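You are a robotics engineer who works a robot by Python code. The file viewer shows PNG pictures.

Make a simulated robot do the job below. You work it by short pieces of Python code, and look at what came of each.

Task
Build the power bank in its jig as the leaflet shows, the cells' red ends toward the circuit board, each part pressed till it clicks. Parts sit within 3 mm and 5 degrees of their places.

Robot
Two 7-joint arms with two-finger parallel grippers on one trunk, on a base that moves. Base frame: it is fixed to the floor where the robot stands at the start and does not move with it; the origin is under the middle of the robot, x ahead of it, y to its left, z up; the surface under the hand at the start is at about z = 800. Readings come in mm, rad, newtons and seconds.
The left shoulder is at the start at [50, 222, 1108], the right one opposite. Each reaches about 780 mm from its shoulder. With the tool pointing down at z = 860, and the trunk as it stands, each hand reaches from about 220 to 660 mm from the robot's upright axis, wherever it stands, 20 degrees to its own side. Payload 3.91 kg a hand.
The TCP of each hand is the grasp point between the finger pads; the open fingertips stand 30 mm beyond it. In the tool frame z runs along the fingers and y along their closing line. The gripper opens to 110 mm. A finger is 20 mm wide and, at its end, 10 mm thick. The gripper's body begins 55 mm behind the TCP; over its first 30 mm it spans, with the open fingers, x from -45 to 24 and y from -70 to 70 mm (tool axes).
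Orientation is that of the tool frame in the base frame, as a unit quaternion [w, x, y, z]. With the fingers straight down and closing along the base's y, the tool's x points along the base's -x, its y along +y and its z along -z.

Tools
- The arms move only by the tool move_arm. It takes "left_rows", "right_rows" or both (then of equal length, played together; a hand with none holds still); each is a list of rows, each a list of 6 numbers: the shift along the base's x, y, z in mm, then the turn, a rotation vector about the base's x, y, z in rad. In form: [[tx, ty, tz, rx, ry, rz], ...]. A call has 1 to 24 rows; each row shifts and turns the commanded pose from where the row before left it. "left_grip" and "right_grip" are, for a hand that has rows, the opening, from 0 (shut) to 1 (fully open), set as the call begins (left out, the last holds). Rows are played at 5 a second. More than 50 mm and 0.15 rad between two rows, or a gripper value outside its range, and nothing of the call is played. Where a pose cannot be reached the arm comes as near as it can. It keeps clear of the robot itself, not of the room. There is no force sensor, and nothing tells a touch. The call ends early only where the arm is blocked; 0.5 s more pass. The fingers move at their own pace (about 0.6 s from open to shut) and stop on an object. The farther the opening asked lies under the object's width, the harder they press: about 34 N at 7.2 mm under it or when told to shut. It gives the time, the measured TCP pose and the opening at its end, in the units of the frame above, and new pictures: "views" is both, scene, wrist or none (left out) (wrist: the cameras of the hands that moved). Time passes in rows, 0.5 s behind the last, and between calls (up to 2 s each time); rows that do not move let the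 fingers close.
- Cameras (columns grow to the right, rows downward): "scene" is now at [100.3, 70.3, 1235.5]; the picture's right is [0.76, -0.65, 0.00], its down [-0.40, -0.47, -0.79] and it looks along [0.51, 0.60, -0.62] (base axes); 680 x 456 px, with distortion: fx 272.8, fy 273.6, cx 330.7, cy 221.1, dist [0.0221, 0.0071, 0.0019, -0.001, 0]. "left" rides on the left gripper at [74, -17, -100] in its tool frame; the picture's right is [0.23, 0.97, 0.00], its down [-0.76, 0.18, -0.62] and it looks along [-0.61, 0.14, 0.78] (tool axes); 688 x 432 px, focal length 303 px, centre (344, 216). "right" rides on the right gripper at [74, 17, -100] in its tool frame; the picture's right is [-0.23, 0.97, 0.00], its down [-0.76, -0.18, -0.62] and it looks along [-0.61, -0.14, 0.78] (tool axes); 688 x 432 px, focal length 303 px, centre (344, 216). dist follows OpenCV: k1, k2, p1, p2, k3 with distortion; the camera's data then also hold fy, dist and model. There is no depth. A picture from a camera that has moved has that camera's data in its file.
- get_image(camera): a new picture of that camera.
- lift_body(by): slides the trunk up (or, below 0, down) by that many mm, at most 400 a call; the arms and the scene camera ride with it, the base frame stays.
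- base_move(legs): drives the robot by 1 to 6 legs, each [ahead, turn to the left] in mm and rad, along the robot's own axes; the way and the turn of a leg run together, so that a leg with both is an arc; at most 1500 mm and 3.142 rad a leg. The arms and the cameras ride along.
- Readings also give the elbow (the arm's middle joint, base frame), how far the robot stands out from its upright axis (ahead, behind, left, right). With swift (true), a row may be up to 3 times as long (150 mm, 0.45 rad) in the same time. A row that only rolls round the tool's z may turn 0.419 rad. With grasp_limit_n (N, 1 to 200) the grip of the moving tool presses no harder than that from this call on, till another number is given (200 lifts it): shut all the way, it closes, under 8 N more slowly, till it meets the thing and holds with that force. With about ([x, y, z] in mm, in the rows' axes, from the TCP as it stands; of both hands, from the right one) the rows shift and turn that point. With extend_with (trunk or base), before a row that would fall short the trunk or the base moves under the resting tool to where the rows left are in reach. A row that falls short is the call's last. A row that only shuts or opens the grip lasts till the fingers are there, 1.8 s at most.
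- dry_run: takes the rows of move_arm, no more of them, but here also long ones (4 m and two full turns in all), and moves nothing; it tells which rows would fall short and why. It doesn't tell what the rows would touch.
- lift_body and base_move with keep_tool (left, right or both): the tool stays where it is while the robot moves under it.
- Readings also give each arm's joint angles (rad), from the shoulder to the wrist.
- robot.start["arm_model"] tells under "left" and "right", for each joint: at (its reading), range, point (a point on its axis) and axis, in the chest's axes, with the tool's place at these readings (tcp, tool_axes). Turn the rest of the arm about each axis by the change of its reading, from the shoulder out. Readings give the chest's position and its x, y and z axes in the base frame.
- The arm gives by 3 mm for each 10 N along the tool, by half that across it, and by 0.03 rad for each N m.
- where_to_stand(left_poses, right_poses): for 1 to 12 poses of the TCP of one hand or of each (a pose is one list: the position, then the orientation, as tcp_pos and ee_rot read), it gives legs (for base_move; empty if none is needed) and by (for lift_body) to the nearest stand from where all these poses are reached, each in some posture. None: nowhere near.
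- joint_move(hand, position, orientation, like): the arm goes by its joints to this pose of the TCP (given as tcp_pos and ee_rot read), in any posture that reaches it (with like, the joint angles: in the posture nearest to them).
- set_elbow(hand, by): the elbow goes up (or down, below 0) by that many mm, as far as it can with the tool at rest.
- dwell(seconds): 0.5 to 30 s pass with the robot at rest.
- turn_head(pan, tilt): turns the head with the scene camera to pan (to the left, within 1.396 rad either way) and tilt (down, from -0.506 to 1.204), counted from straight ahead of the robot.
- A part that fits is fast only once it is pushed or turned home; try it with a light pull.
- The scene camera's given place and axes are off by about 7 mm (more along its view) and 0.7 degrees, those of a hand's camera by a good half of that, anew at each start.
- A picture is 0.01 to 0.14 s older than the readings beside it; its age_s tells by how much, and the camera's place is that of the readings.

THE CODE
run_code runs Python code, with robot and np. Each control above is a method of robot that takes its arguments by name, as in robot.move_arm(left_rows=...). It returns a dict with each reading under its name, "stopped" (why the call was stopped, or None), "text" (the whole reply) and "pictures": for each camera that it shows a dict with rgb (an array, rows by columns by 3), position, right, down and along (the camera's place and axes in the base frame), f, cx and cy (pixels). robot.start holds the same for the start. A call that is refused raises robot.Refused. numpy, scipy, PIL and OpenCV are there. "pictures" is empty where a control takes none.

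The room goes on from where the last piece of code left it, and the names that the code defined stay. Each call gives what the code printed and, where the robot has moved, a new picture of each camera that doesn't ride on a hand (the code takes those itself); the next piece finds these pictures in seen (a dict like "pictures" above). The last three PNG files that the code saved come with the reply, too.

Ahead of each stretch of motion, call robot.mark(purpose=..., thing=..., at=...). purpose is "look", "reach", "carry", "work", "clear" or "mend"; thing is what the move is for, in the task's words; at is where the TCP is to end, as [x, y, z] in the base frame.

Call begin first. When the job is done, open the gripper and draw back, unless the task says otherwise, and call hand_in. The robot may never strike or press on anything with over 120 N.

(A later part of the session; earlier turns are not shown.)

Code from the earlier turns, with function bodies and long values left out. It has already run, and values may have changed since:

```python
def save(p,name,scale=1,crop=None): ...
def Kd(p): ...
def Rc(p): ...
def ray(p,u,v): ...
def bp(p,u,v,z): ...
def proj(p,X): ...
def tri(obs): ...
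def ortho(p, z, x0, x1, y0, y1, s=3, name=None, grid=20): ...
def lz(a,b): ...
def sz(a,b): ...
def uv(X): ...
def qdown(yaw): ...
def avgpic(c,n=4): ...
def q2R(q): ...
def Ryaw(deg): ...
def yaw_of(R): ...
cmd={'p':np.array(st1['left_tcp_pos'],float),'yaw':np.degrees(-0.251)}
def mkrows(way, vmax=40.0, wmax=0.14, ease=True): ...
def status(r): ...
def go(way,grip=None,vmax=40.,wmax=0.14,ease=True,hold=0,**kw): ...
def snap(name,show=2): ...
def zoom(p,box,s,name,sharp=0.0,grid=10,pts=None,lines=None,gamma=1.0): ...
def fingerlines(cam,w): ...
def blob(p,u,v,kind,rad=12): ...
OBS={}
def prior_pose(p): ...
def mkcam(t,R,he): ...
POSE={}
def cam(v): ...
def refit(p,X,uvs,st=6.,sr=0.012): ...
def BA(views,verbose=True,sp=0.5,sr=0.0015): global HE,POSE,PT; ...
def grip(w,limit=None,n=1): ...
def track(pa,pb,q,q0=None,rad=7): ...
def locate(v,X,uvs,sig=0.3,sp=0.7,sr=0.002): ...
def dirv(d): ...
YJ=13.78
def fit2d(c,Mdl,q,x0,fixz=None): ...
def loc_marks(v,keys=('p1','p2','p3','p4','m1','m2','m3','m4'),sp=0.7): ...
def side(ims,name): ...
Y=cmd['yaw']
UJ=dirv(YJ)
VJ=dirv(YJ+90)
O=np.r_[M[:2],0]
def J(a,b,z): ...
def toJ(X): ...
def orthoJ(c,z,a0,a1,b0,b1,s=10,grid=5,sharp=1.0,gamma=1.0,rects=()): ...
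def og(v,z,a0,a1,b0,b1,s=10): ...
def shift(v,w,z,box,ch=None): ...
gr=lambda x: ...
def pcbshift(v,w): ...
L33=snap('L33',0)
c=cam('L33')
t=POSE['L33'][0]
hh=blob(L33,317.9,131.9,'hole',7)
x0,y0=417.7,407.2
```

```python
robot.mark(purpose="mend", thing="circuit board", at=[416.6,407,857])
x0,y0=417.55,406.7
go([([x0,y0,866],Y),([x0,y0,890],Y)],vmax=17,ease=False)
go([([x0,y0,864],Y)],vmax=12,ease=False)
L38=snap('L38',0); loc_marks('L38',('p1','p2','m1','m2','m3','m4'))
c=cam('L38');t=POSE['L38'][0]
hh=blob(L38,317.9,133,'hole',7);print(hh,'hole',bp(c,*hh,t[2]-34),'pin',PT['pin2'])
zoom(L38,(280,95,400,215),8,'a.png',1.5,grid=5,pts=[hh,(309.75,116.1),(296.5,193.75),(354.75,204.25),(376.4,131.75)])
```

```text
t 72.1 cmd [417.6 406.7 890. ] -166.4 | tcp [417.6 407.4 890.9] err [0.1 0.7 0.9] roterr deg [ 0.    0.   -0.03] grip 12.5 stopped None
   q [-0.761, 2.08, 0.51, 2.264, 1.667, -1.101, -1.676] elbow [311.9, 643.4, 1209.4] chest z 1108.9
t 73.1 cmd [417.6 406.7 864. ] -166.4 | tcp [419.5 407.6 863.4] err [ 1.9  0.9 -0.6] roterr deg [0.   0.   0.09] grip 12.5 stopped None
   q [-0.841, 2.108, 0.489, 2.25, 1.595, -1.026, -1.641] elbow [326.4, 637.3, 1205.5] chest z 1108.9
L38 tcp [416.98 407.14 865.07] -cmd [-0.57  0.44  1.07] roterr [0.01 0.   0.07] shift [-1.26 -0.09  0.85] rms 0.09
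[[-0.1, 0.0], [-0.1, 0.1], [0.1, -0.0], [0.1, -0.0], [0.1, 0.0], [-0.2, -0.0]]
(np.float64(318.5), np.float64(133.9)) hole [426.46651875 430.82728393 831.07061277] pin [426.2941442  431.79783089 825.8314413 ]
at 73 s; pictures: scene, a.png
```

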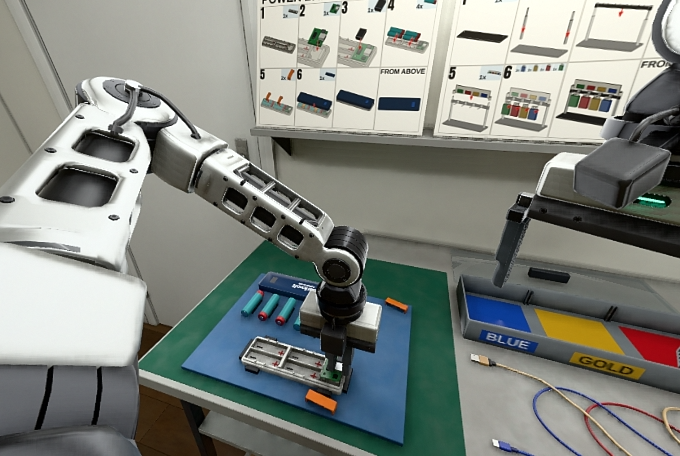

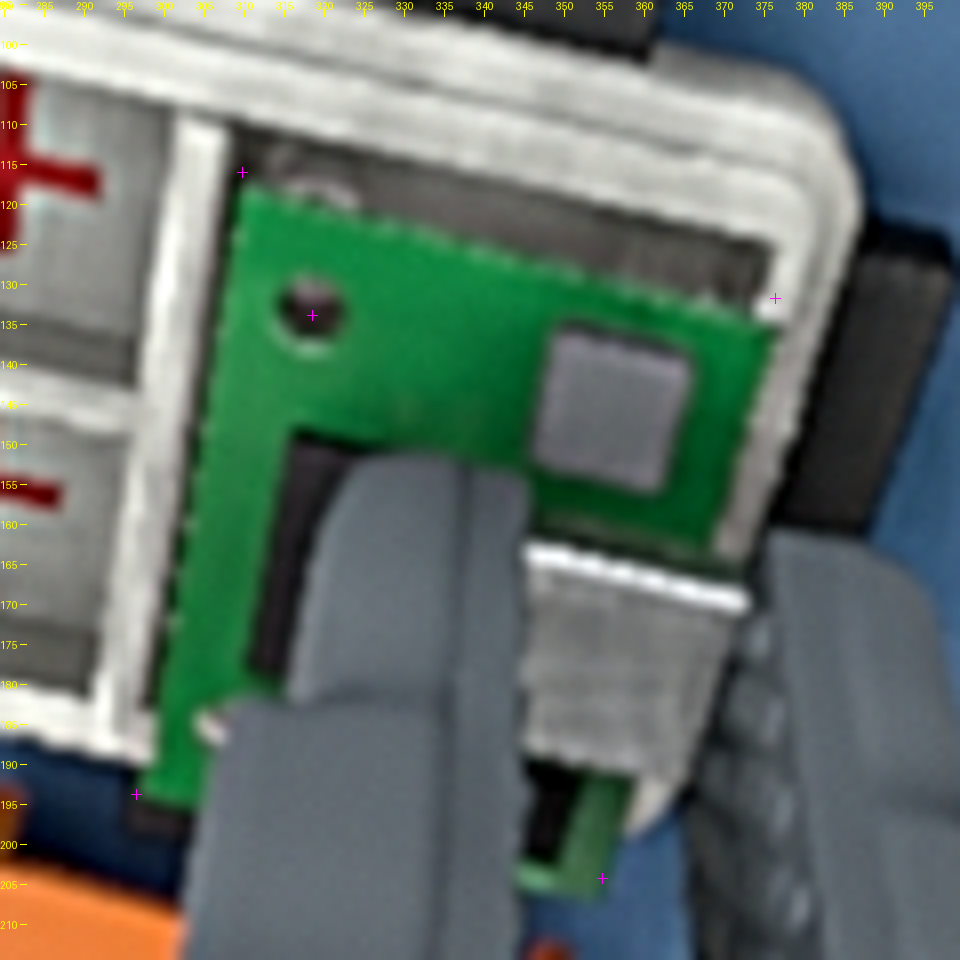

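```python
x0,y0=417.45,407.4
go([([x0,y0,862.5],Y),([x0,y0,855.8],Y)],vmax=4,ease=False)
grip(19,200)
L39=snap('L39',0); loc_marks('L39',('p1','p2','m1','m2','m3','m4'))
ph=J(0,-2.8,0)+np.array([0.6,-0.8,0])
robot.mark(purpose="work", thing="circuit board", at=[ph[0],ph[1],856])
go([([x0,y0,863],Y),([ph[0],ph[1],864],Y)],vmax=12,ease=False)
go([([ph[0],ph[1],858],Y),([ph[0],ph[1],847.5],Y)],grip=0,vmax=3,ease=False,hold=1)
L40=snap('L40',0); loc_marks('L40',('m1','m2','m3','m4','p3','p4'))
side([orthoJ(cam('L39'),822.3,-30,30,-35,15,13),orthoJ(cam('L40'),822.3,-30,30,-35,15,13)],'a.png')
```

```text
t 74.0 cmd [417.4 407.4 855.8] -166.4 | tcp [417.4 408.7 855.7] err [-0.1  1.3 -0.1] roterr deg [0.   0.   0.09] grip 12.5 stopped None
   q [-0.866, 2.112, 0.482, 2.243, 1.574, -1.007, -1.632] elbow [327.8, 636.1, 1198.9] chest z 1108.9
t 74.5 cmd [417.4 407.4 855.8] -166.4 | tcp [417.4 408.8 855.7] err [-0.1  1.4 -0.1] roterr deg [0.   0.   0.09] grip 18.9 stopped None
   q [-0.866, 2.112, 0.482, 2.243, 1.573, -1.007, -1.632] elbow [327.8, 636.1, 1198.9] chest z 1108.9
L39 tcp [417.15 408.38 857.11] -cmd [-0.3   0.98  1.31] roterr [0.02 0.01 0.13] shift [-0.03 -0.23  0.54] rms 0.05
[[-0.0, -0.0], [0.0, 0.0], [0.1, -0.0], [-0.0, -0.0], [-0.0, 0.0]]
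t 75.6 cmd [413.4 424.7 864. ] -166.4 | tcp [414.2 425.4 865.1] err [0.8 0.7 1.1] roterr deg [-0.1  -0.13  0.09] grip 18.9 stopped None
   q [-0.782, 2.025, 0.431, 2.267, 1.569, -1.061, -1.689] elbow [308.4, 655.8, 1193.9] chest z 1108.9
t 77.1 cmd [413.4 424.7 847.5] -166.4 | tcp [413.3 425.2 855.8] err [-0.1  0.5  8.3] roterr deg [ 0.27 -0.31  0.09] grip 0.0 stopped None
   q [-0.82, 2.046, 0.429, 2.258, 1.539, -1.03, -1.672] elbow [314.1, 650.9, 1194.2] chest z 1110.0
L40 tcp [413.45 425.02 856.45] -cmd [0.01 0.28 8.95] roterr [ 0.27 -0.36 -0.03] shift [0.03 0.02 0.98] rms 0.39
[[-0.2, -0.3], [0.2, -0.2], [0.0, -0.2], [-0.1, -0.2], [-0.0, 0.9], [0.1, 0.9]]
at 77 s; pictures: scene, a.png
```

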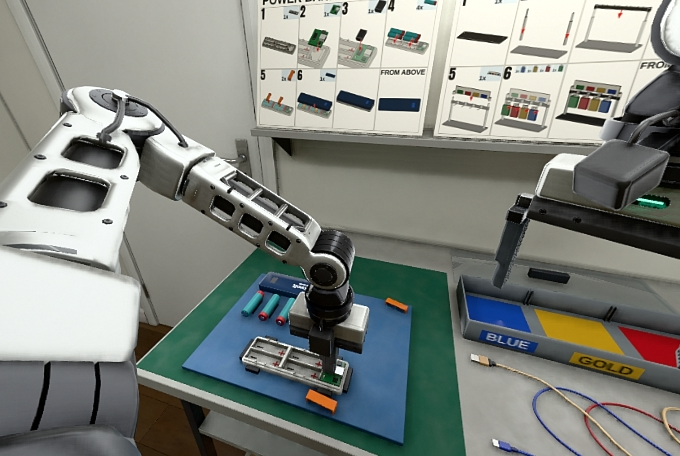

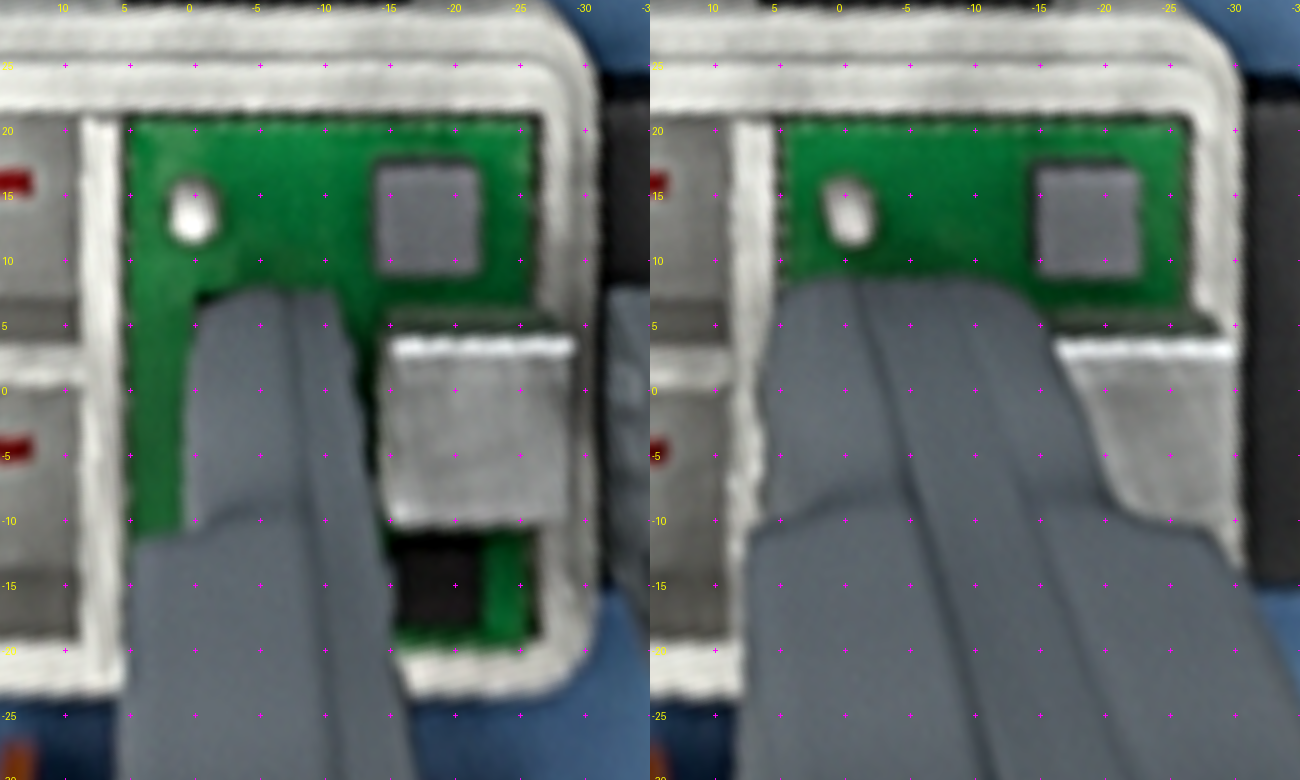

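```python
D=np.array([PT[k] for k in ['d1','d2','d3','d4']]); dc=D.mean(0)
dl=(D[2]-D[1]+D[3]-D[0])/2; dh=np.degrees(np.arctan2(dl[1],dl[0])); print(dc,dh,np.linalg.norm(dl),np.linalg.norm((D[1]-D[0]+D[2]-D[3])/2))
robot.mark(purpose="reach", thing="display", at=[dc[0],dc[1],842])
go([([ph[0],ph[1],860],Y)],vmax=7,ease=False)
go([([420,434,876],-150),([450,472,880],-80),([dc[0],dc[1],860],dh-90)],grip=36)
L41=snap('L41')
zoom(L41,(300,100,420,210),10,'a.png',1.5,grid=5,gamma=0.6)
```

```text
[471.39217173 493.6982476  814.81855424] 53.36527674965579 21.25820724923225 12.736260075640333
t 78.0 cmd [413.4 424.7 860. ] -166.4 | tcp [413.4 424.8 860.2] err [-0.   0.1  0.2] roterr deg [-0.11 -0.01  0.09] grip 0.0 stopped None
   q [-0.792, 2.032, 0.426, 2.267, 1.559, -1.047, -1.682] elbow [311.0, 651.7, 1193.4] chest z 1109.8
t 81.7 cmd [471.4 493.7 860. ] -36.6 | tcp [472.6 493.1 860.9] err [ 1.2 -0.6  0.9] roterr deg [-0.07  0.14  0.16] grip 36.1 stopped None
   q [-0.686, 1.946, 0.304, 2.002, 1.684, -1.08, 0.197] elbow [284.1, 669.8, 1182.7] chest z 1107.0
at 82 s; pictures: scene, L41.png, a.png
```

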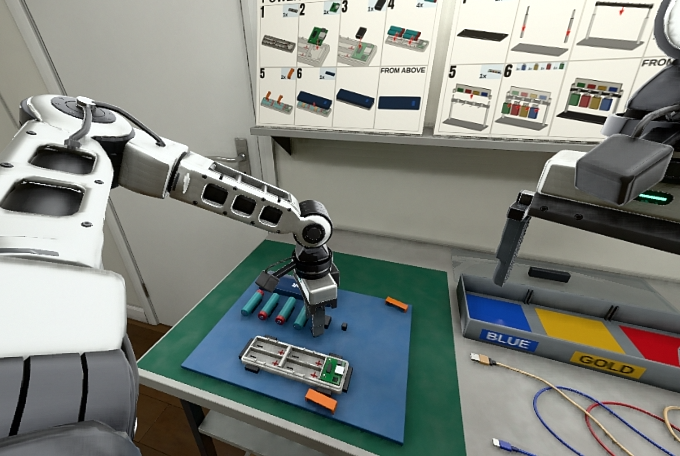

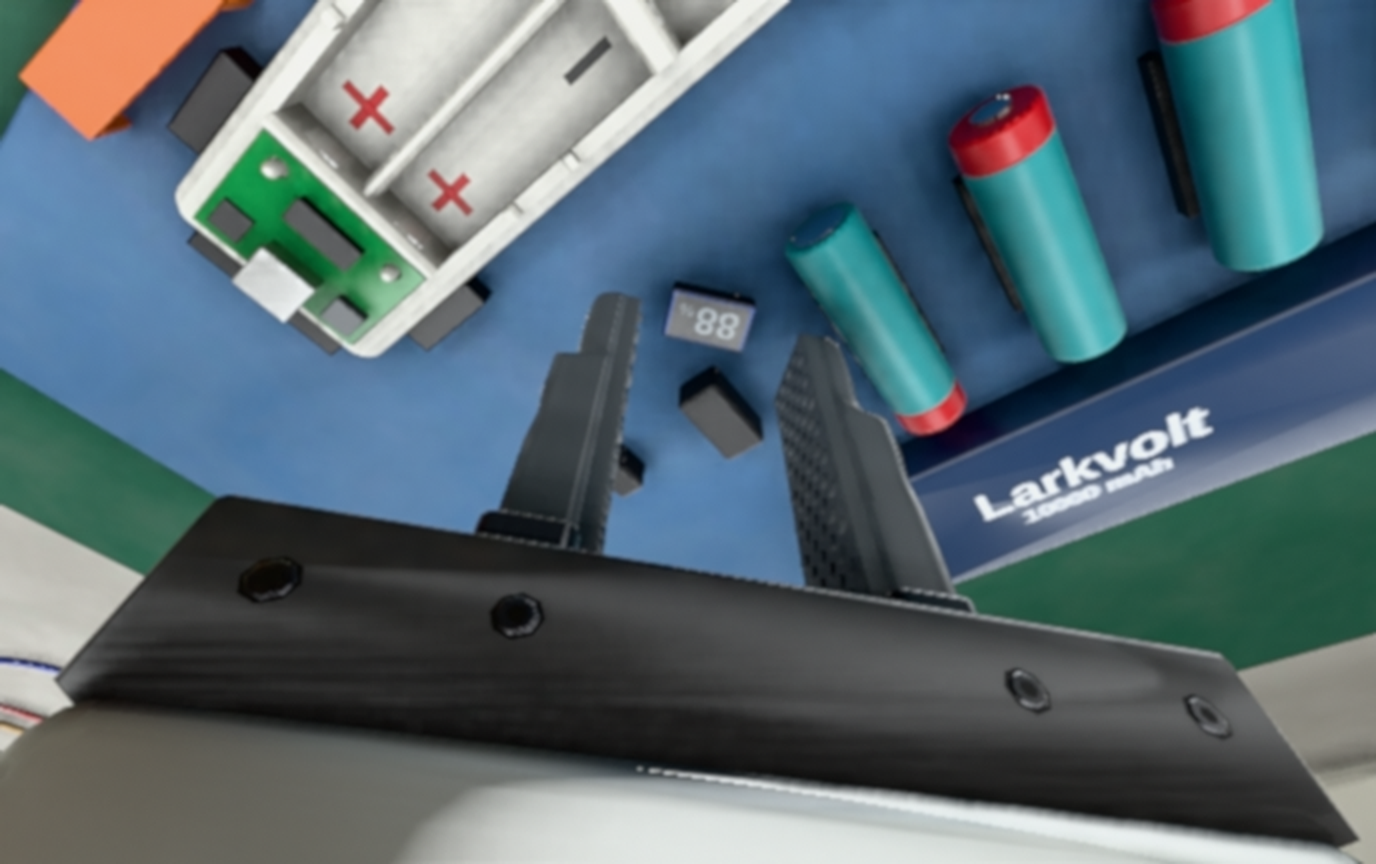

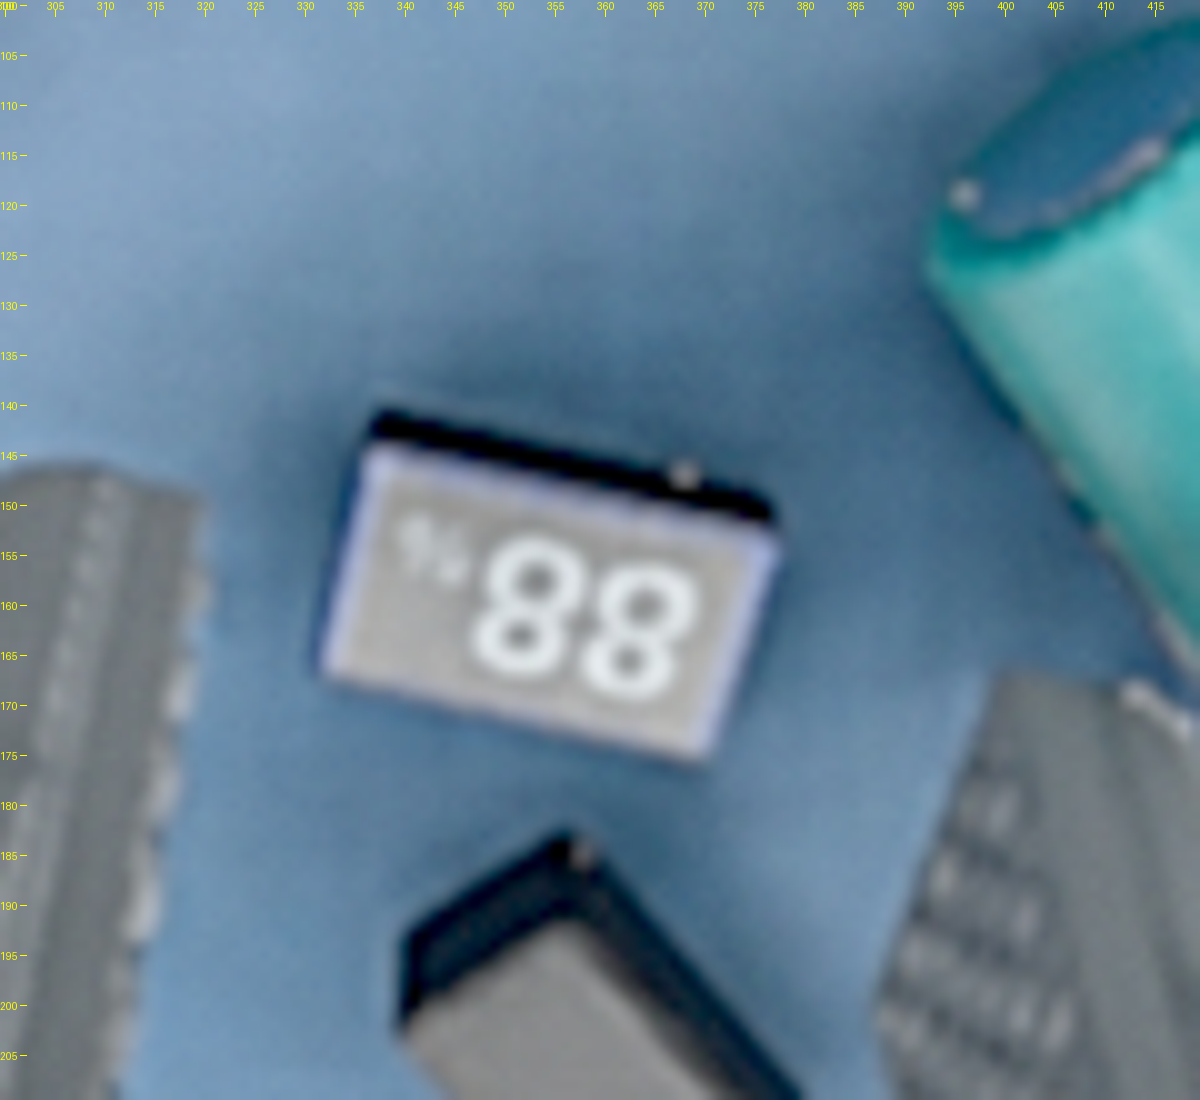

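```python
loc_marks('L41',('p1','p2','m2'))
OBS['L41'].update(d1=(331.7,167.1),d2=(335.7,144),d3=(377.5,152.8),d4=(370.1,176))
print(OBS['L41'])
VIEWS=['L1','L2','L3','L4','L5','L7','L41']
names=BA(VIEWS)
M=(PT['post1']+PT['post2']+PT['pin1']+PT['pin2'])/4; print(M,O)
D=np.array([PT[k] for k in ['d1','d2','d3','d4']]); dc=D.mean(0);print(D.round(2),dc)
c=cam('L41')
side([orthoJ(c,825,-30,30,-35,15,13),orthoJ(cam('L29'),825,-30,30,-35,15,13)],'a.png')
zoom(L41,(80,50,230,190),8,'b.png',1.5,grid=5,gamma=0.8)
```

```text
L41 tcp [471.38 494.24 860.87] -cmd [-0.01  0.54  0.87] roterr [-0.09  0.23  0.15] shift [-1.25  0.77  0.14] rms 0.05
[[-0.1, 0.0], [0.1, -0.0], [0.0, -0.0]]
{'p1': (np.float64(184.18), np.float64(52.99)), 'p2': (np.float64(225.1), np.float64(95.47)), 'm2': (np.float64(294.56), np.float64(28.96)), 'd1': (331.7, 167.1), 'd2': (335.7, 144), 'd3': (377.5, 152.8), 'd4': (370.1, 176)}
HE [-2.13 -3.15  3.91] [0.92 0.26 0.18] [ 0.48 -0.38  0.72] sd [0.37 0.25 0.49] [0.06 0.1  0.12] [0.84 0.11 0.14]
finger res [[0.4, 0.1], [0.0, 0.4], [0.3, -0.2], [-0.1, 0.8], [0.3, 0.3], [-0.2, -0.5], [-0.2, -0.5]]
L1 d [ 0.18 -0.06 -0.41] [0.01 0.02 0.03] rms 0.23 worst l1 0.74 tcp-cmd [-0.09 -0.24  0.11]
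L2 d [-0.09  0.56  0.15] [ 0.01  0.03 -0.01] rms 0.24 worst l2 0.76 tcp-cmd [ 0.62 -0.11 -0.35]
L3 d [0.9  0.19 0.48] [0.04 0.02 0.09] rms 0.19 worst A 0.88 tcp-cmd [-0.23  0.42  0.14]
L4 d [-0.24 -0.41 -0.94] [-0.02 -0.03 -0.04] rms 0.2 worst d2 0.64 tcp-cmd [ 0.34  0.2  -0.54]
L5 d [-0.28  0.01  0.04] [-0.07 -0.09 -0.13] rms 0.21 worst d1 0.7 tcp-cmd [-0.14  0.59 -0.36]
L7 d [ 0.44 -0.73  0.35] [ 0.03 -0.03  0.04] rms 0.31 worst dv2 0.92 tcp-cmd [-0.39  0.18  1.06]
L41 d [-0.88  0.36  0.11] [ 0.01  0.03 -0.02] rms 0.41 worst d3 0.8 tcp-cmd [0.36 0.13 0.83]
[412.38031391 428.1520677  823.56205033] [412.17543877 428.26750419   0.        ]
[[470.36 481.   814.98]
 [459.99 488.46 815.28]
 [472.84 505.91 815.03]
 [482.99 497.89 815.58]] [471.54583312 493.3146891  815.21563284]
at 82 s; pictures: a.png, b.png
```

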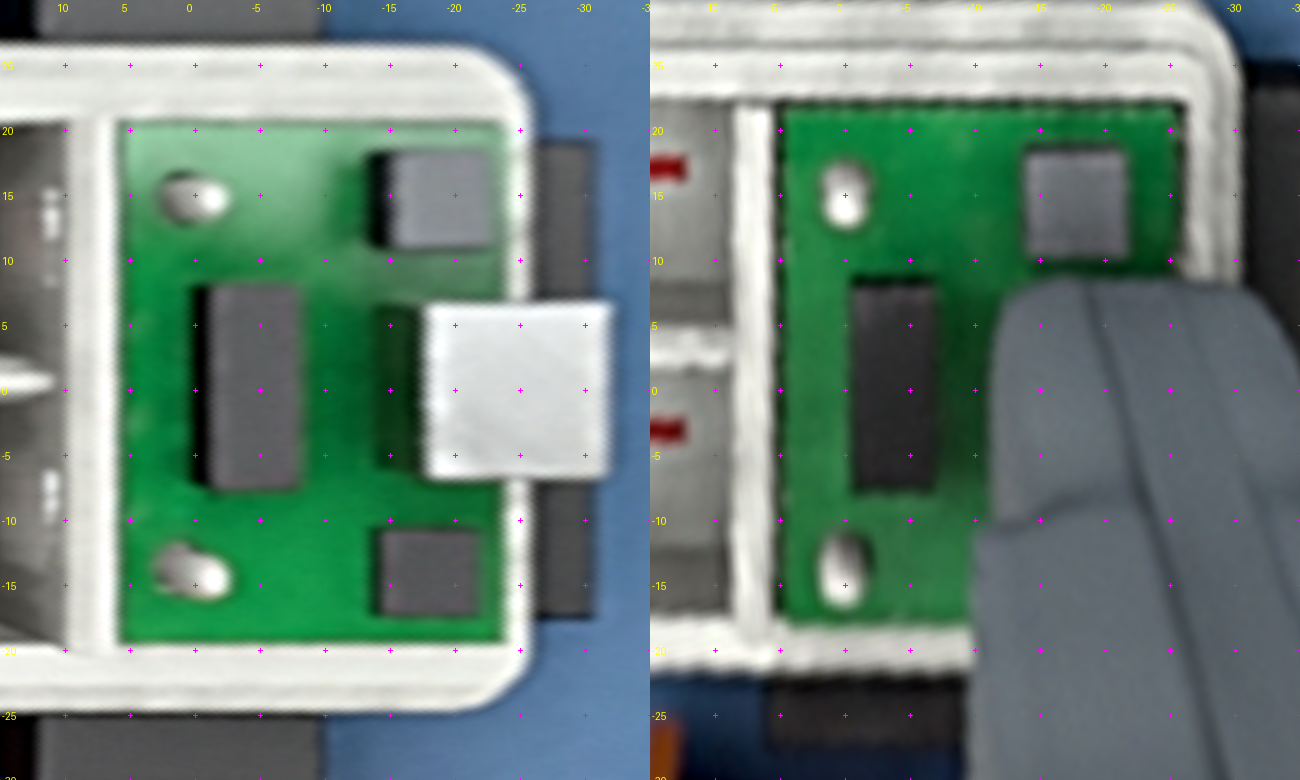

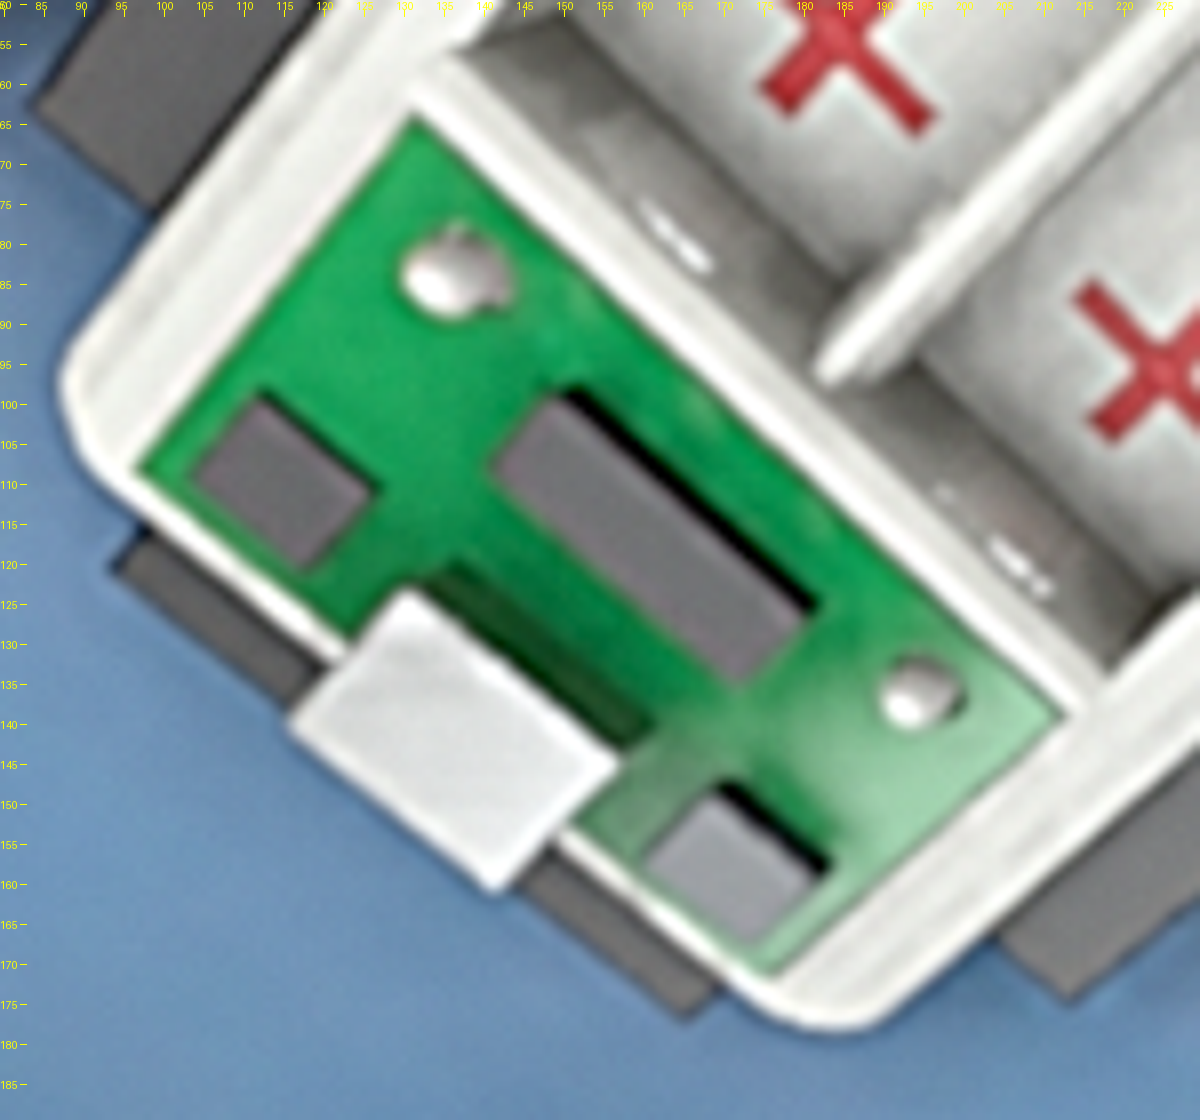

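```python
O=np.r_[M[:2],0]
for v in ['L29','L39','L40','L35','L10','L12','L17','L21','L23']:
    kk=[k for k in ('p1','p2','m1','m2','m3','m4') if k in OBS[v]]
    locate(v,[PT[k] for k in kk],[OBS[v][k] for k in kk],0.2)
for n in ['A','B','C','l1','l2','l3','l4','dv1','dv2','m1','m2','p1','p2','post1','post2','pin1','pin2','hA','bA','iA','iB','iC','iD','uA','uB','uC','uD','h1','h2']: print(n,toJ(PT[n]))
for v in ['L41','L39','L40','L3','L5','L2']: print(v,toJ(cam(v)['position']))
side([orthoJ(cam('L41'),822.5,-27,27,-34,11,16,grid=2,sharp=.7),orthoJ(cam('L39'),822.5,-27,27,-34,11,16,grid=2,sharp=.7)],'a.png')
side([orthoJ(cam('L41'),825,5,25,-28,8,22,grid=2,sharp=.7),orthoJ(cam('L40'),825,5,25,-28,8,22,grid=2,sharp=.7)],'b.png')
```

```text
L29 tcp [417.53 407.72 858.85] -cmd [-0.27  0.42  5.85] roterr [-0.04 -0.25  0.09] shift [0.14 1.02 0.41] rms 0.06
L39 tcp [417.14 408.25 857.02] -cmd [-0.31  0.85  1.22] roterr [0.   0.   0.11] shift [-0.04 -0.37  0.45] rms 0.05
L40 tcp [413.6  424.94 856.26] -cmd [0.16 0.19 8.76] roterr [ 0.25 -0.36 -0.01] shift [ 0.18 -0.07  0.79] rms 0.11
L35 tcp [416.85 406.95 854.46] -cmd [-0.85 -0.25 19.46] roterr [ 0.97 -0.49 -0.02] shift [-0.45  0.52  0.13] rms 0.06
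L10 tcp [416.42 406.69 855.82] -cmd [-0.88  0.29  9.32] roterr [ 0.47 -0.18  0.05] shift [-0.24  0.74  0.52] rms 0.08
L12 tcp [416.18 407.04 871.18] -cmd [-0.97  0.84  1.18] roterr [0.02 0.08 0.07] shift [-0.74  0.41  0.87] rms 0.1
L17 tcp [416.43 407.32 871.78] -cmd [-0.77  0.92  1.78] roterr [-0.08  0.07  0.11] shift [-0.79  0.56  0.18] rms 0.08
L21 tcp [415.71 406.71 866.84] -cmd [-1.49  0.51  0.84] roterr [0.05 0.08 0.02] shift [-0.19  0.49  0.05] rms 0.08
L23 tcp [416.48 406.58 854.14] -cmd [-0.87 -0.17 13.14] roterr [ 1.05 -0.12  0.02] shift [-0.82  1.14  0.15] rms 0.06
A [-20.63 -27.25 821.01]
B [ 20.49 -27.1  820.57]
C [ 20.66 145.81 820.67]
l1 [-15.92 -24.6  821.1 ]
l2 [-15.93 -19.56 820.72]
l3 [ 15.95 -24.53 820.88]
l4 [ 16.05 -19.32 820.48]
dv1 [-20.65   7.12 823.4 ]
dv2 [ 20.61   7.51 822.54]
m1 [-11.14  64.07 811.2 ]
m2 [ 11.25  63.97 811.3 ]
p1 [-11.26  19.59 811.34]
p2 [ 11.13  19.55 811.24]
post1 [-14.53   0.   820.81]
post2 [1.4450e+01 8.0000e-02 8.2055e+02]
pin1 [-1.4450e+01 -1.3000e-01  8.2673e+02]
pin2 [1.4530e+01 5.0000e-02 8.2616e+02]
hA [  17.18 -106.95  808.63]
bA [   9.73 -109.41  809.03]
iA [ 18.64 -92.97 811.02]
iB [ 25.57 -94.93 813.15]
iC [ 27.8  -87.99 813.24]
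iD [ 20.79 -85.6  811.82]
uA [ 29.75 -96.16 813.77]
uB [  41.92 -100.24  815.29]
uC [ 46.75 -87.27 814.78]
uD [ 33.85 -82.96 814.64]
h1 [ 63.11 -86.39 809.91]
h2 [ 89.04 -98.99 810.07]
L41 [ 12.3   92.11 957.16]
L39 [ 7.1790e+01 -4.4000e-01  9.5311e+02]
L40 [ 71.68  16.2  952.91]
L3 [  3.76 -91.85 968.33]
L5 [-35.09 -86.31 939.24]
L2 [ -40.69  -10.53 1041.31]
at 82 s; pictures: a.png, b.png
```

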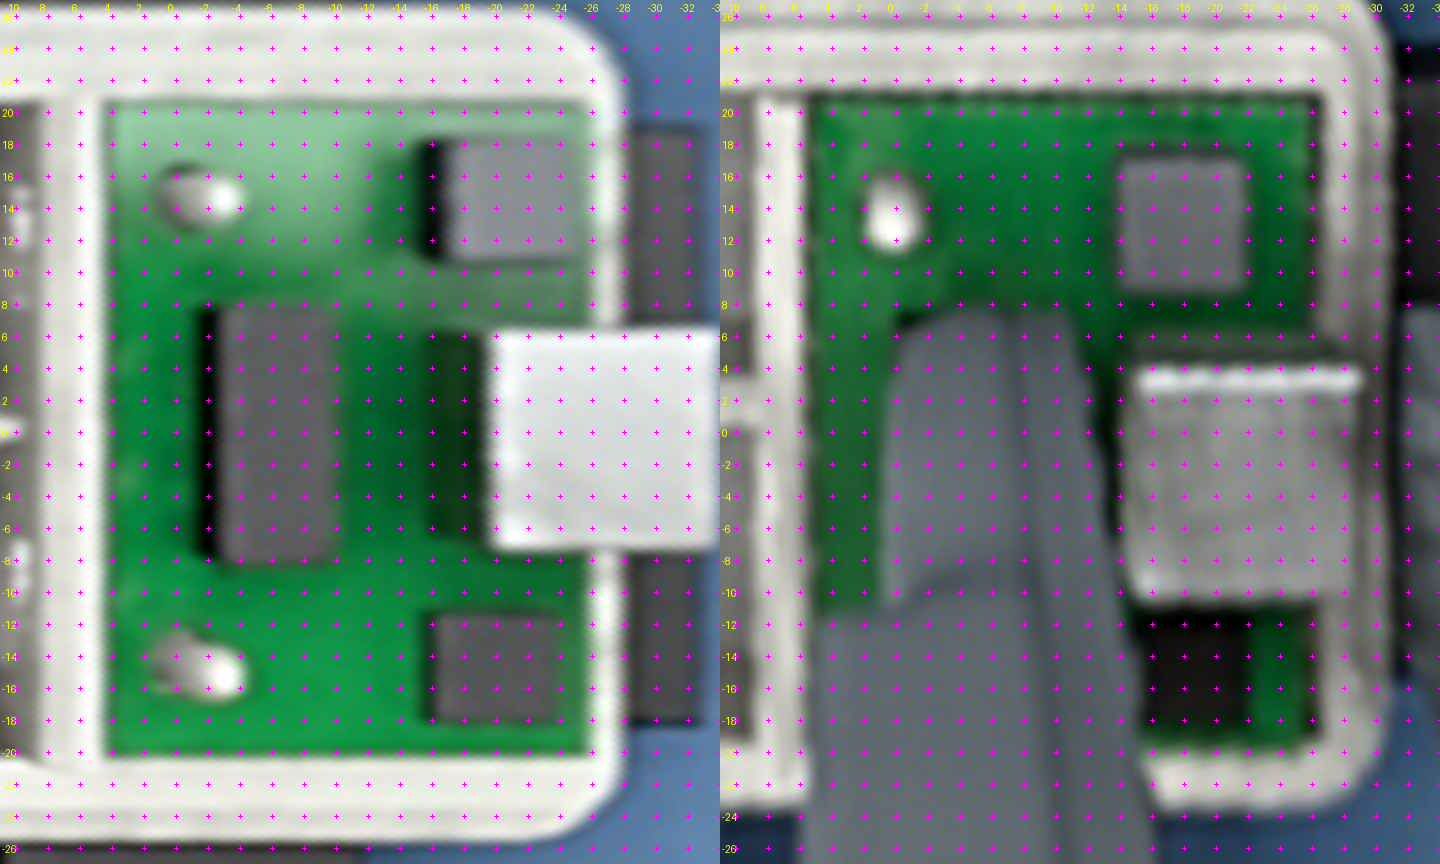

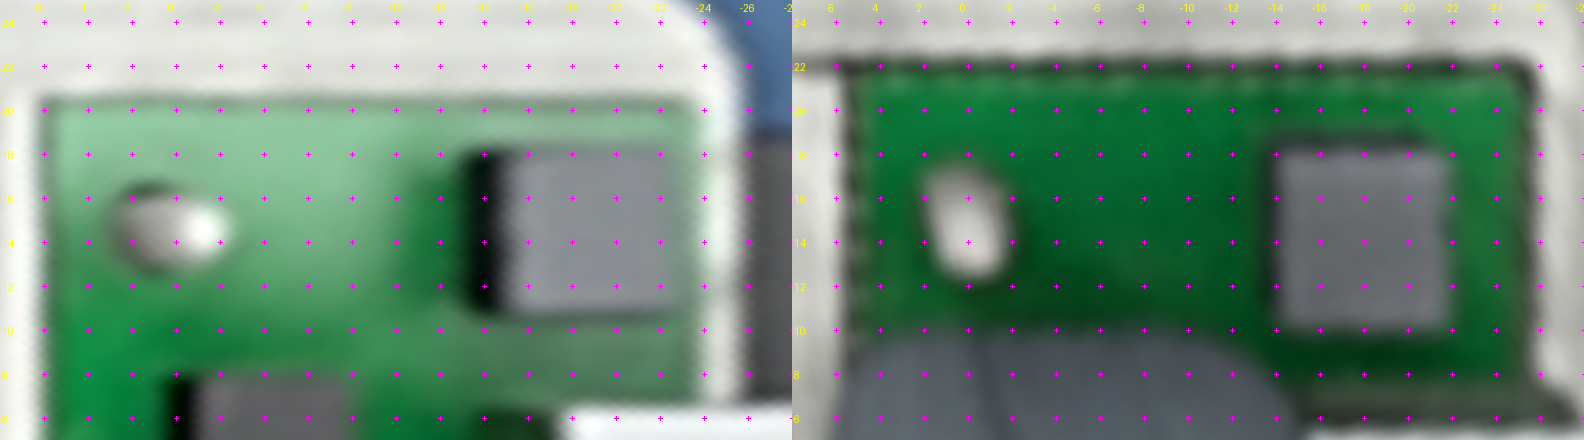

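```python
dl=(D[2]-D[1]+D[3]-D[0])/2; dh=np.degrees(np.arctan2(dl[1],dl[0])); print(dh)
go([([471.5,492.8,841.6],dh-90-0.15)],grip=31,vmax=10)
L42=snap('L42',0); loc_marks('L42',('p1','p2','m2'))
grip(0,14)
L43=snap('L43',0); loc_marks('L43',('p1','p2','m2'))
side([zoom(L42,(310,125,410,215),7,None,1.5,grid=5,gamma=0.6),zoom(L43,(310,125,410,215),7,None,1.5,grid=5,gamma=0.6)],'a.png')
```

```text
53.41440853830494
t 82.5 cmd [471.5 492.8 841.6] -36.7 | tcp [472.  492.6 840.8] err [ 0.5 -0.2 -0.8] roterr deg [0.25 0.04 0.37] grip 31.2 stopped None
   q [-0.757, 1.969, 0.305, 1.995, 1.648, -1.014, 0.225] elbow [293.7, 664.7, 1183.4] chest z 1107.0
L42 tcp [471.1  493.11 841.62] -cmd [-0.4   0.31  0.02] roterr [ 0.23 -0.02  0.33] shift [-1.03  0.15  0.1 ] rms 0.02
[[-0.0, -0.0], [0.0, -0.0], [0.0, -0.0]]
t 83.6 cmd [471.5 492.8 841.6] -36.7 | tcp [472.  492.6 840.8] err [ 0.5 -0.2 -0.8] roterr deg [ 0.22 -0.07  0.37] grip 21.6 stopped None
   q [-0.756, 1.967, 0.305, 1.997, 1.648, -1.014, 0.225] elbow [296.0, 664.8, 1180.8] chest z 1107.0
L43 tcp [470.98 493.4  841.96] -cmd [-0.52  0.6   0.36] roterr [ 0.2  -0.07  0.35] shift [-1.11  0.41  0.43] rms 0.06
[[-0.1, -0.0], [0.1, 0.1], [-0.0, -0.0]]
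at 84 s; pictures: scene, a.png
```

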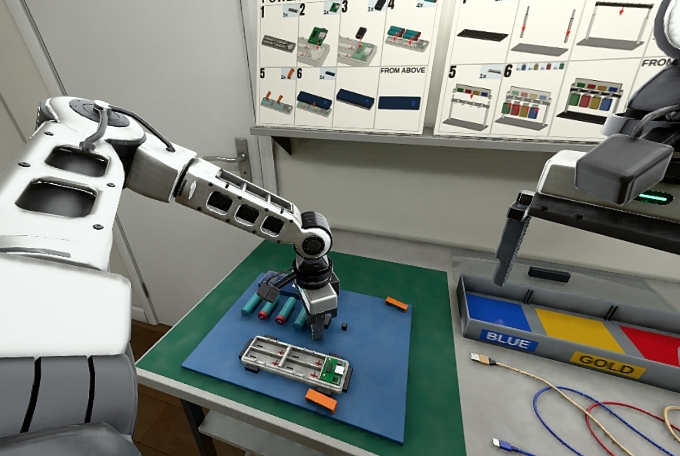

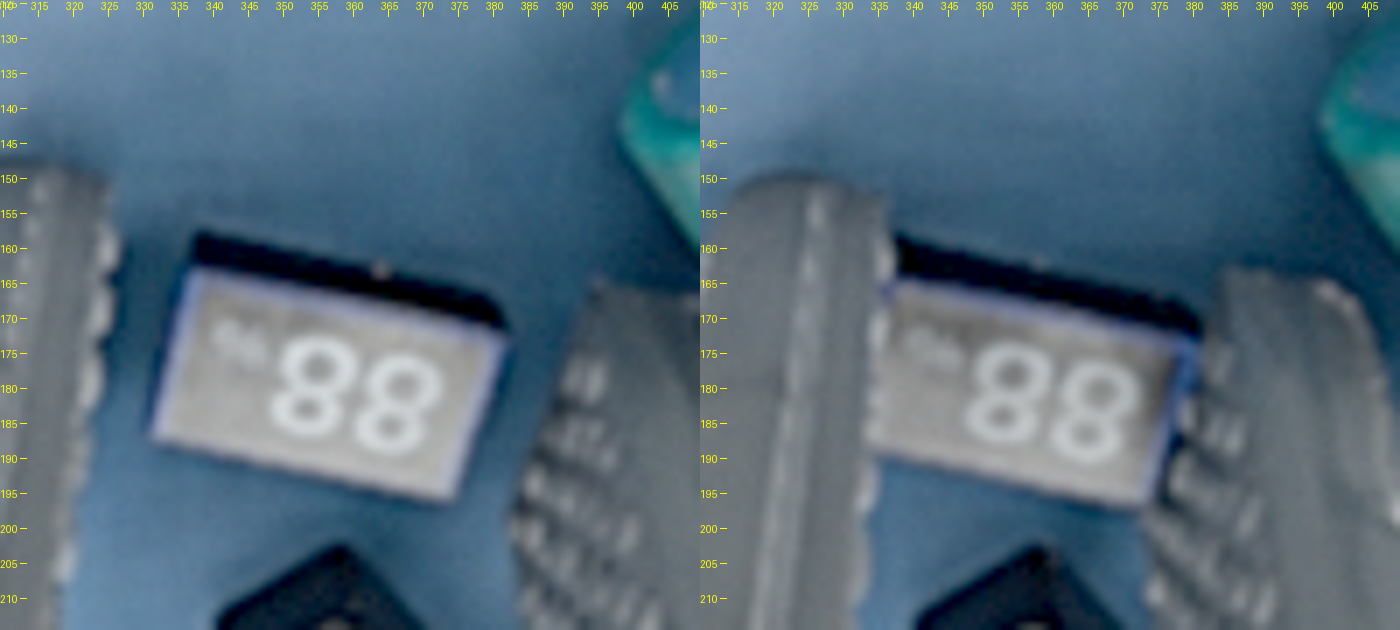

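```python
tg=J(0.1,-3.7,0)+np.array([0.3,-0.5,0])
robot.mark(purpose="carry", thing="display", at=[tg[0],tg[1],858])
go([([468,490,862],-39),([440,457,876],-58),([tg[0],tg[1],865],YJ-90-0.1)],vmax=25)
L44=snap('L44'); loc_marks('L44',('p1','p2','m1','m2'))
zoom(L44,(290,90,420,220),9,'a.png',1.5,grid=5,gamma=0.8)
```

```text
t 85.4 cmd [413.7 424.1 865. ] -76.3 | tcp [412.5 424.  863.1] err [-1.2 -0.1 -1.9] roterr deg [ 0.05  0.25 -0.03] grip 21.3 stopped None
   q [-0.761, 2.059, 0.4, 2.264, 1.592, -1.033, -0.119] elbow [308.9, 645.0, 1201.6] chest z 1109.8
L44 tcp [413.22 424.04 865.23] -cmd [-0.44 -0.05  0.23] roterr [ 0.09  0.24 -0.02] shift [-0.2  -0.09  1.13] rms 0.21
[[-0.3, -0.1], [0.2, 0.2]]
at 85 s; pictures: scene, L44.png, a.png
```

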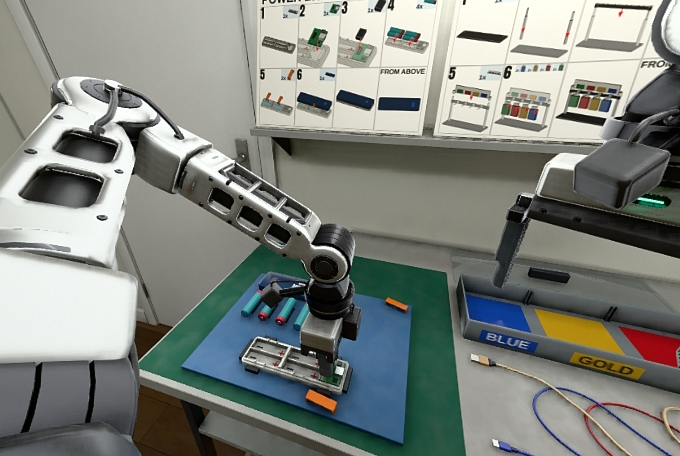

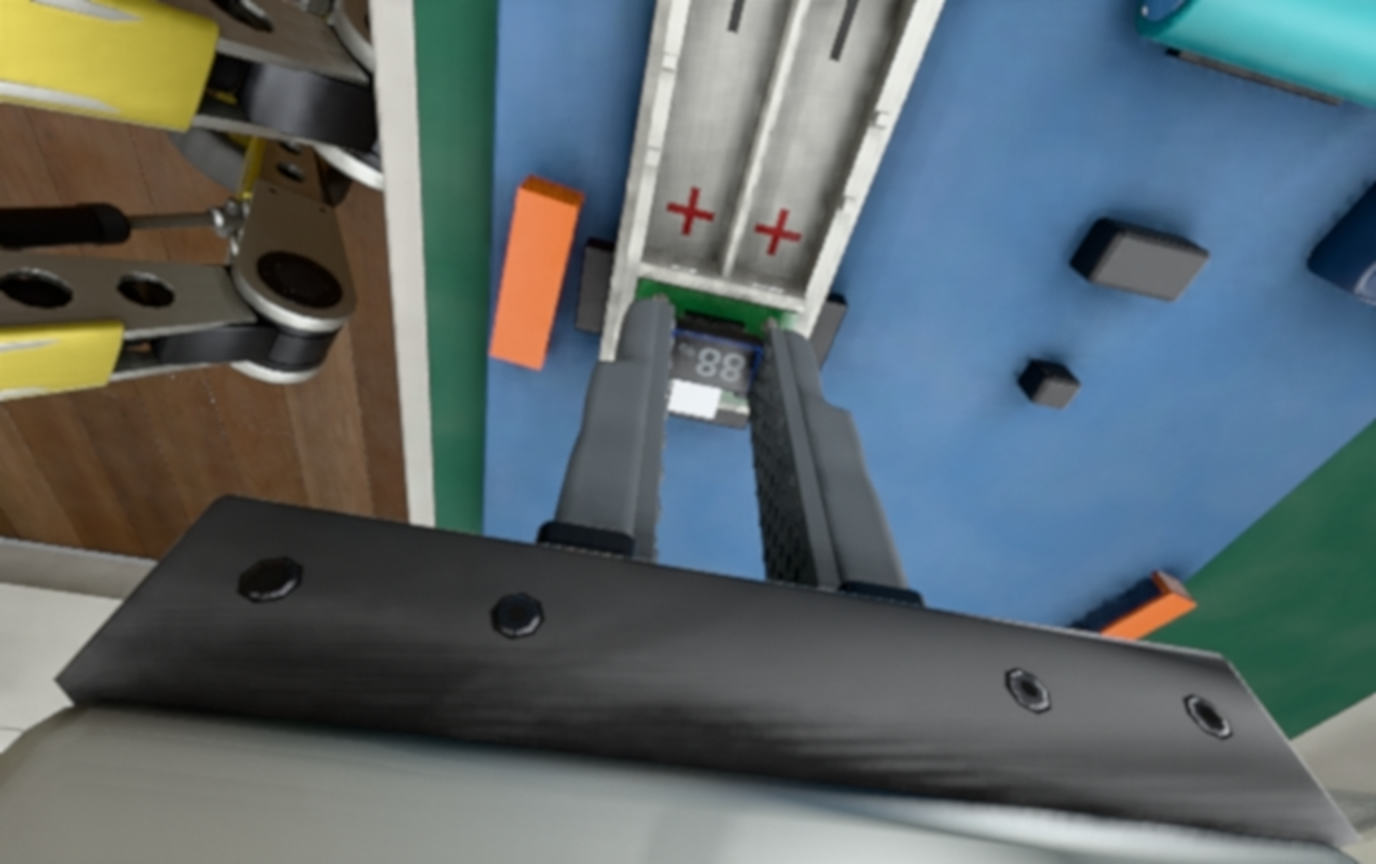

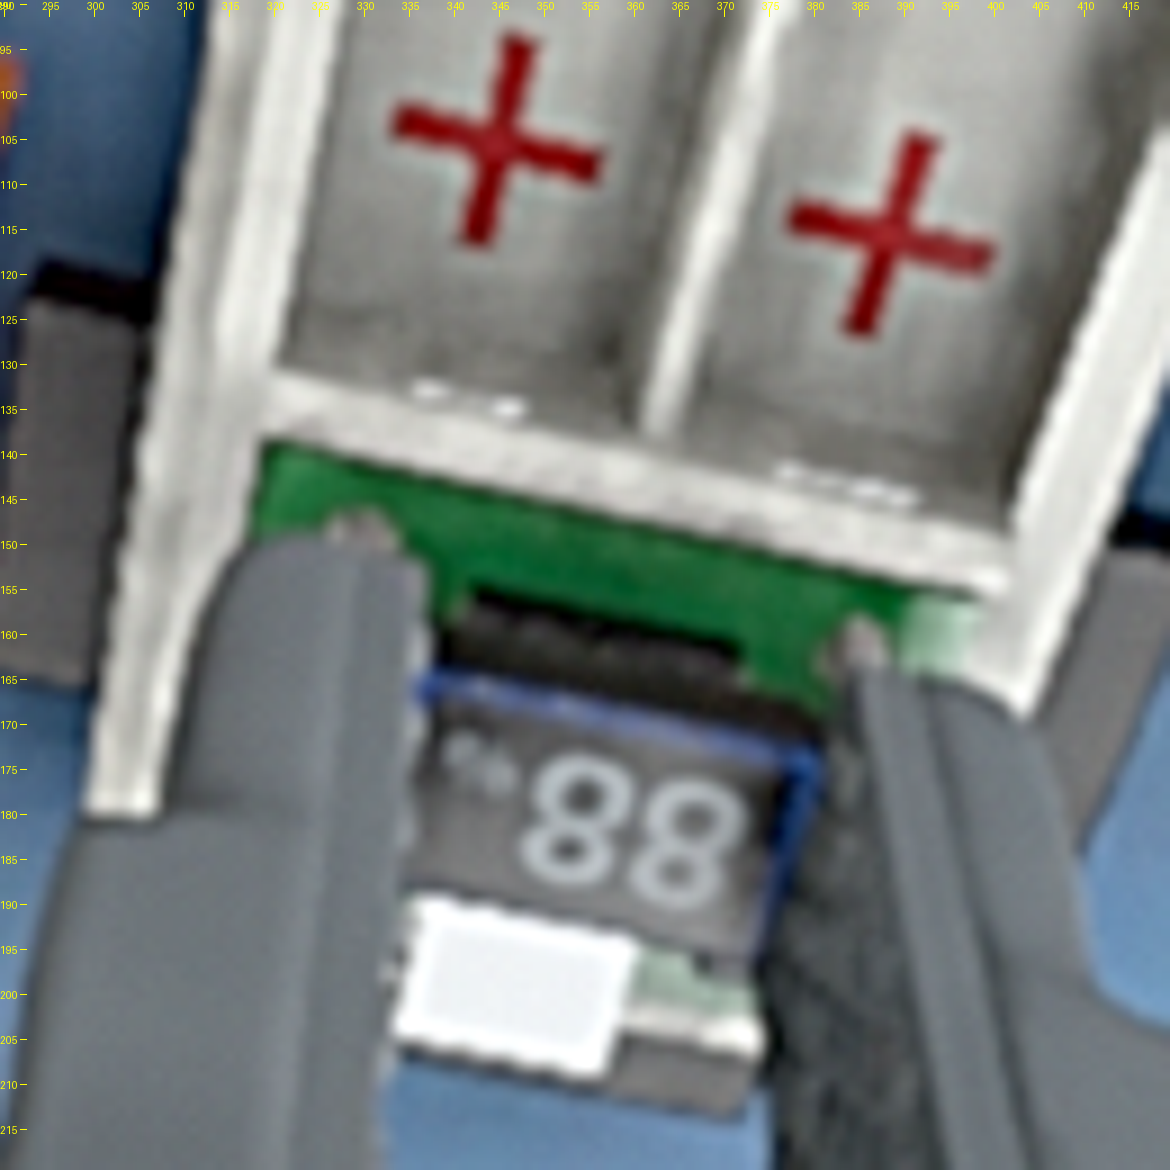

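```python
c=cam('L44');t=POSE['L44'][0]
side([orthoJ(c,t[2]-26.6,-17,17,-18,10,24,grid=2,sharp=.7,gamma=.7),orthoJ(c,825.8,-17,17,-18,10,24,grid=2,sharp=.7,gamma=.7)],'a.png')
c42=cam('L42')
print(toJ(t))
for z in (815.2,): print([bp(c42,*q,z).round(2) for q in [(336,162.3),(382.3,172.3),(374.3,196.6),(331,187.3)]])
```

```text
[-1.7000e-01 -4.2000e+00  8.6523e+02]
[array([459.37, 488.62, 815.2 ]), array([472.45, 506.14, 815.2 ]), array([483.78, 498.12, 815.2 ]), array([470.61, 480.9 , 815.2 ])]
at 85 s; pictures: a.png
```

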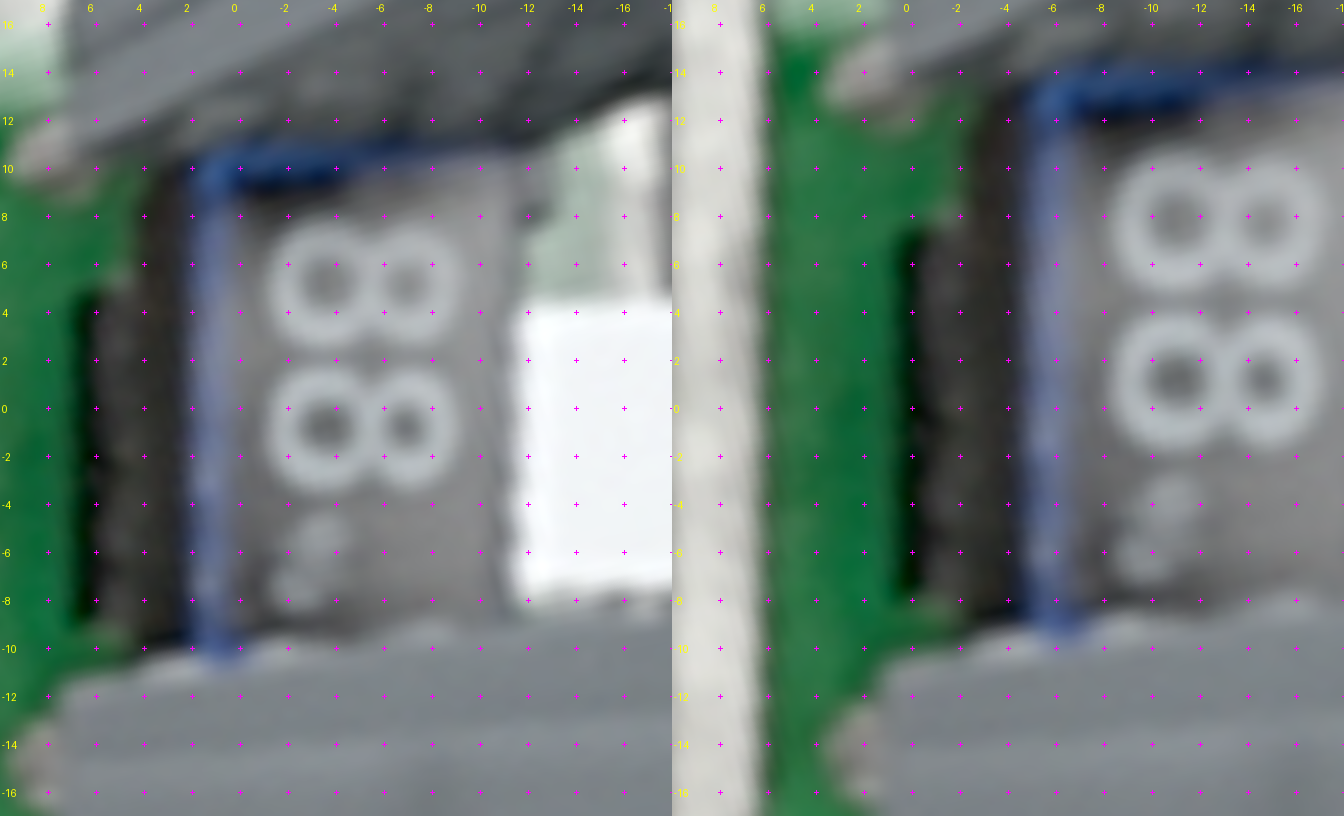

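```python
Y=cmd['yaw']; pd=cmd['p']+1.0*VJ-0.3*UJ
go([([pd[0],pd[1],862],Y),([pd[0],pd[1],857.5],Y)],vmax=2.5,ease=False)
L45=snap('L45',0); loc_marks('L45',('p1','p2','m1','m2'))
c=cam('L45');t=POSE['L45'][0];print(toJ(t))
side([orthoJ(c,t[2]-26.6,-17,17,-18,10,24,grid=2,sharp=.7,gamma=.7),zoom(L45,(310,125,410,215),7,None,1.5,grid=5,gamma=0.6)],'a.png')
print(track(L44,L45,[(360,182)],rad=9)-np.array([(360,182)]))
```

```text
t 86.5 cmd [413.1 425.  857.5] -76.3 | tcp [413.8 425.8 857. ] err [ 0.7  0.8 -0.5] roterr deg [0.05 0.25 0.04] grip 21.3 stopped None
   q [-0.787, 2.065, 0.394, 2.257, 1.571, -1.011, -0.11] elbow [314.1, 645.1, 1201.9] chest z 1109.8
L45 tcp [413.31 425.36 858.33] -cmd [0.18 0.38 0.83] roterr [0.12 0.21 0.13] shift [-0.56 -0.12  1.04] rms 0.14
[[-0.1, -0.1], [0.1, 0.2], [-0.0, -0.1]]
[ 2.4000e-01 -2.9400e+00  8.5833e+02]
[[ 0.07177734 -0.09321594]]
at 86 s; pictures: scene, a.png
```

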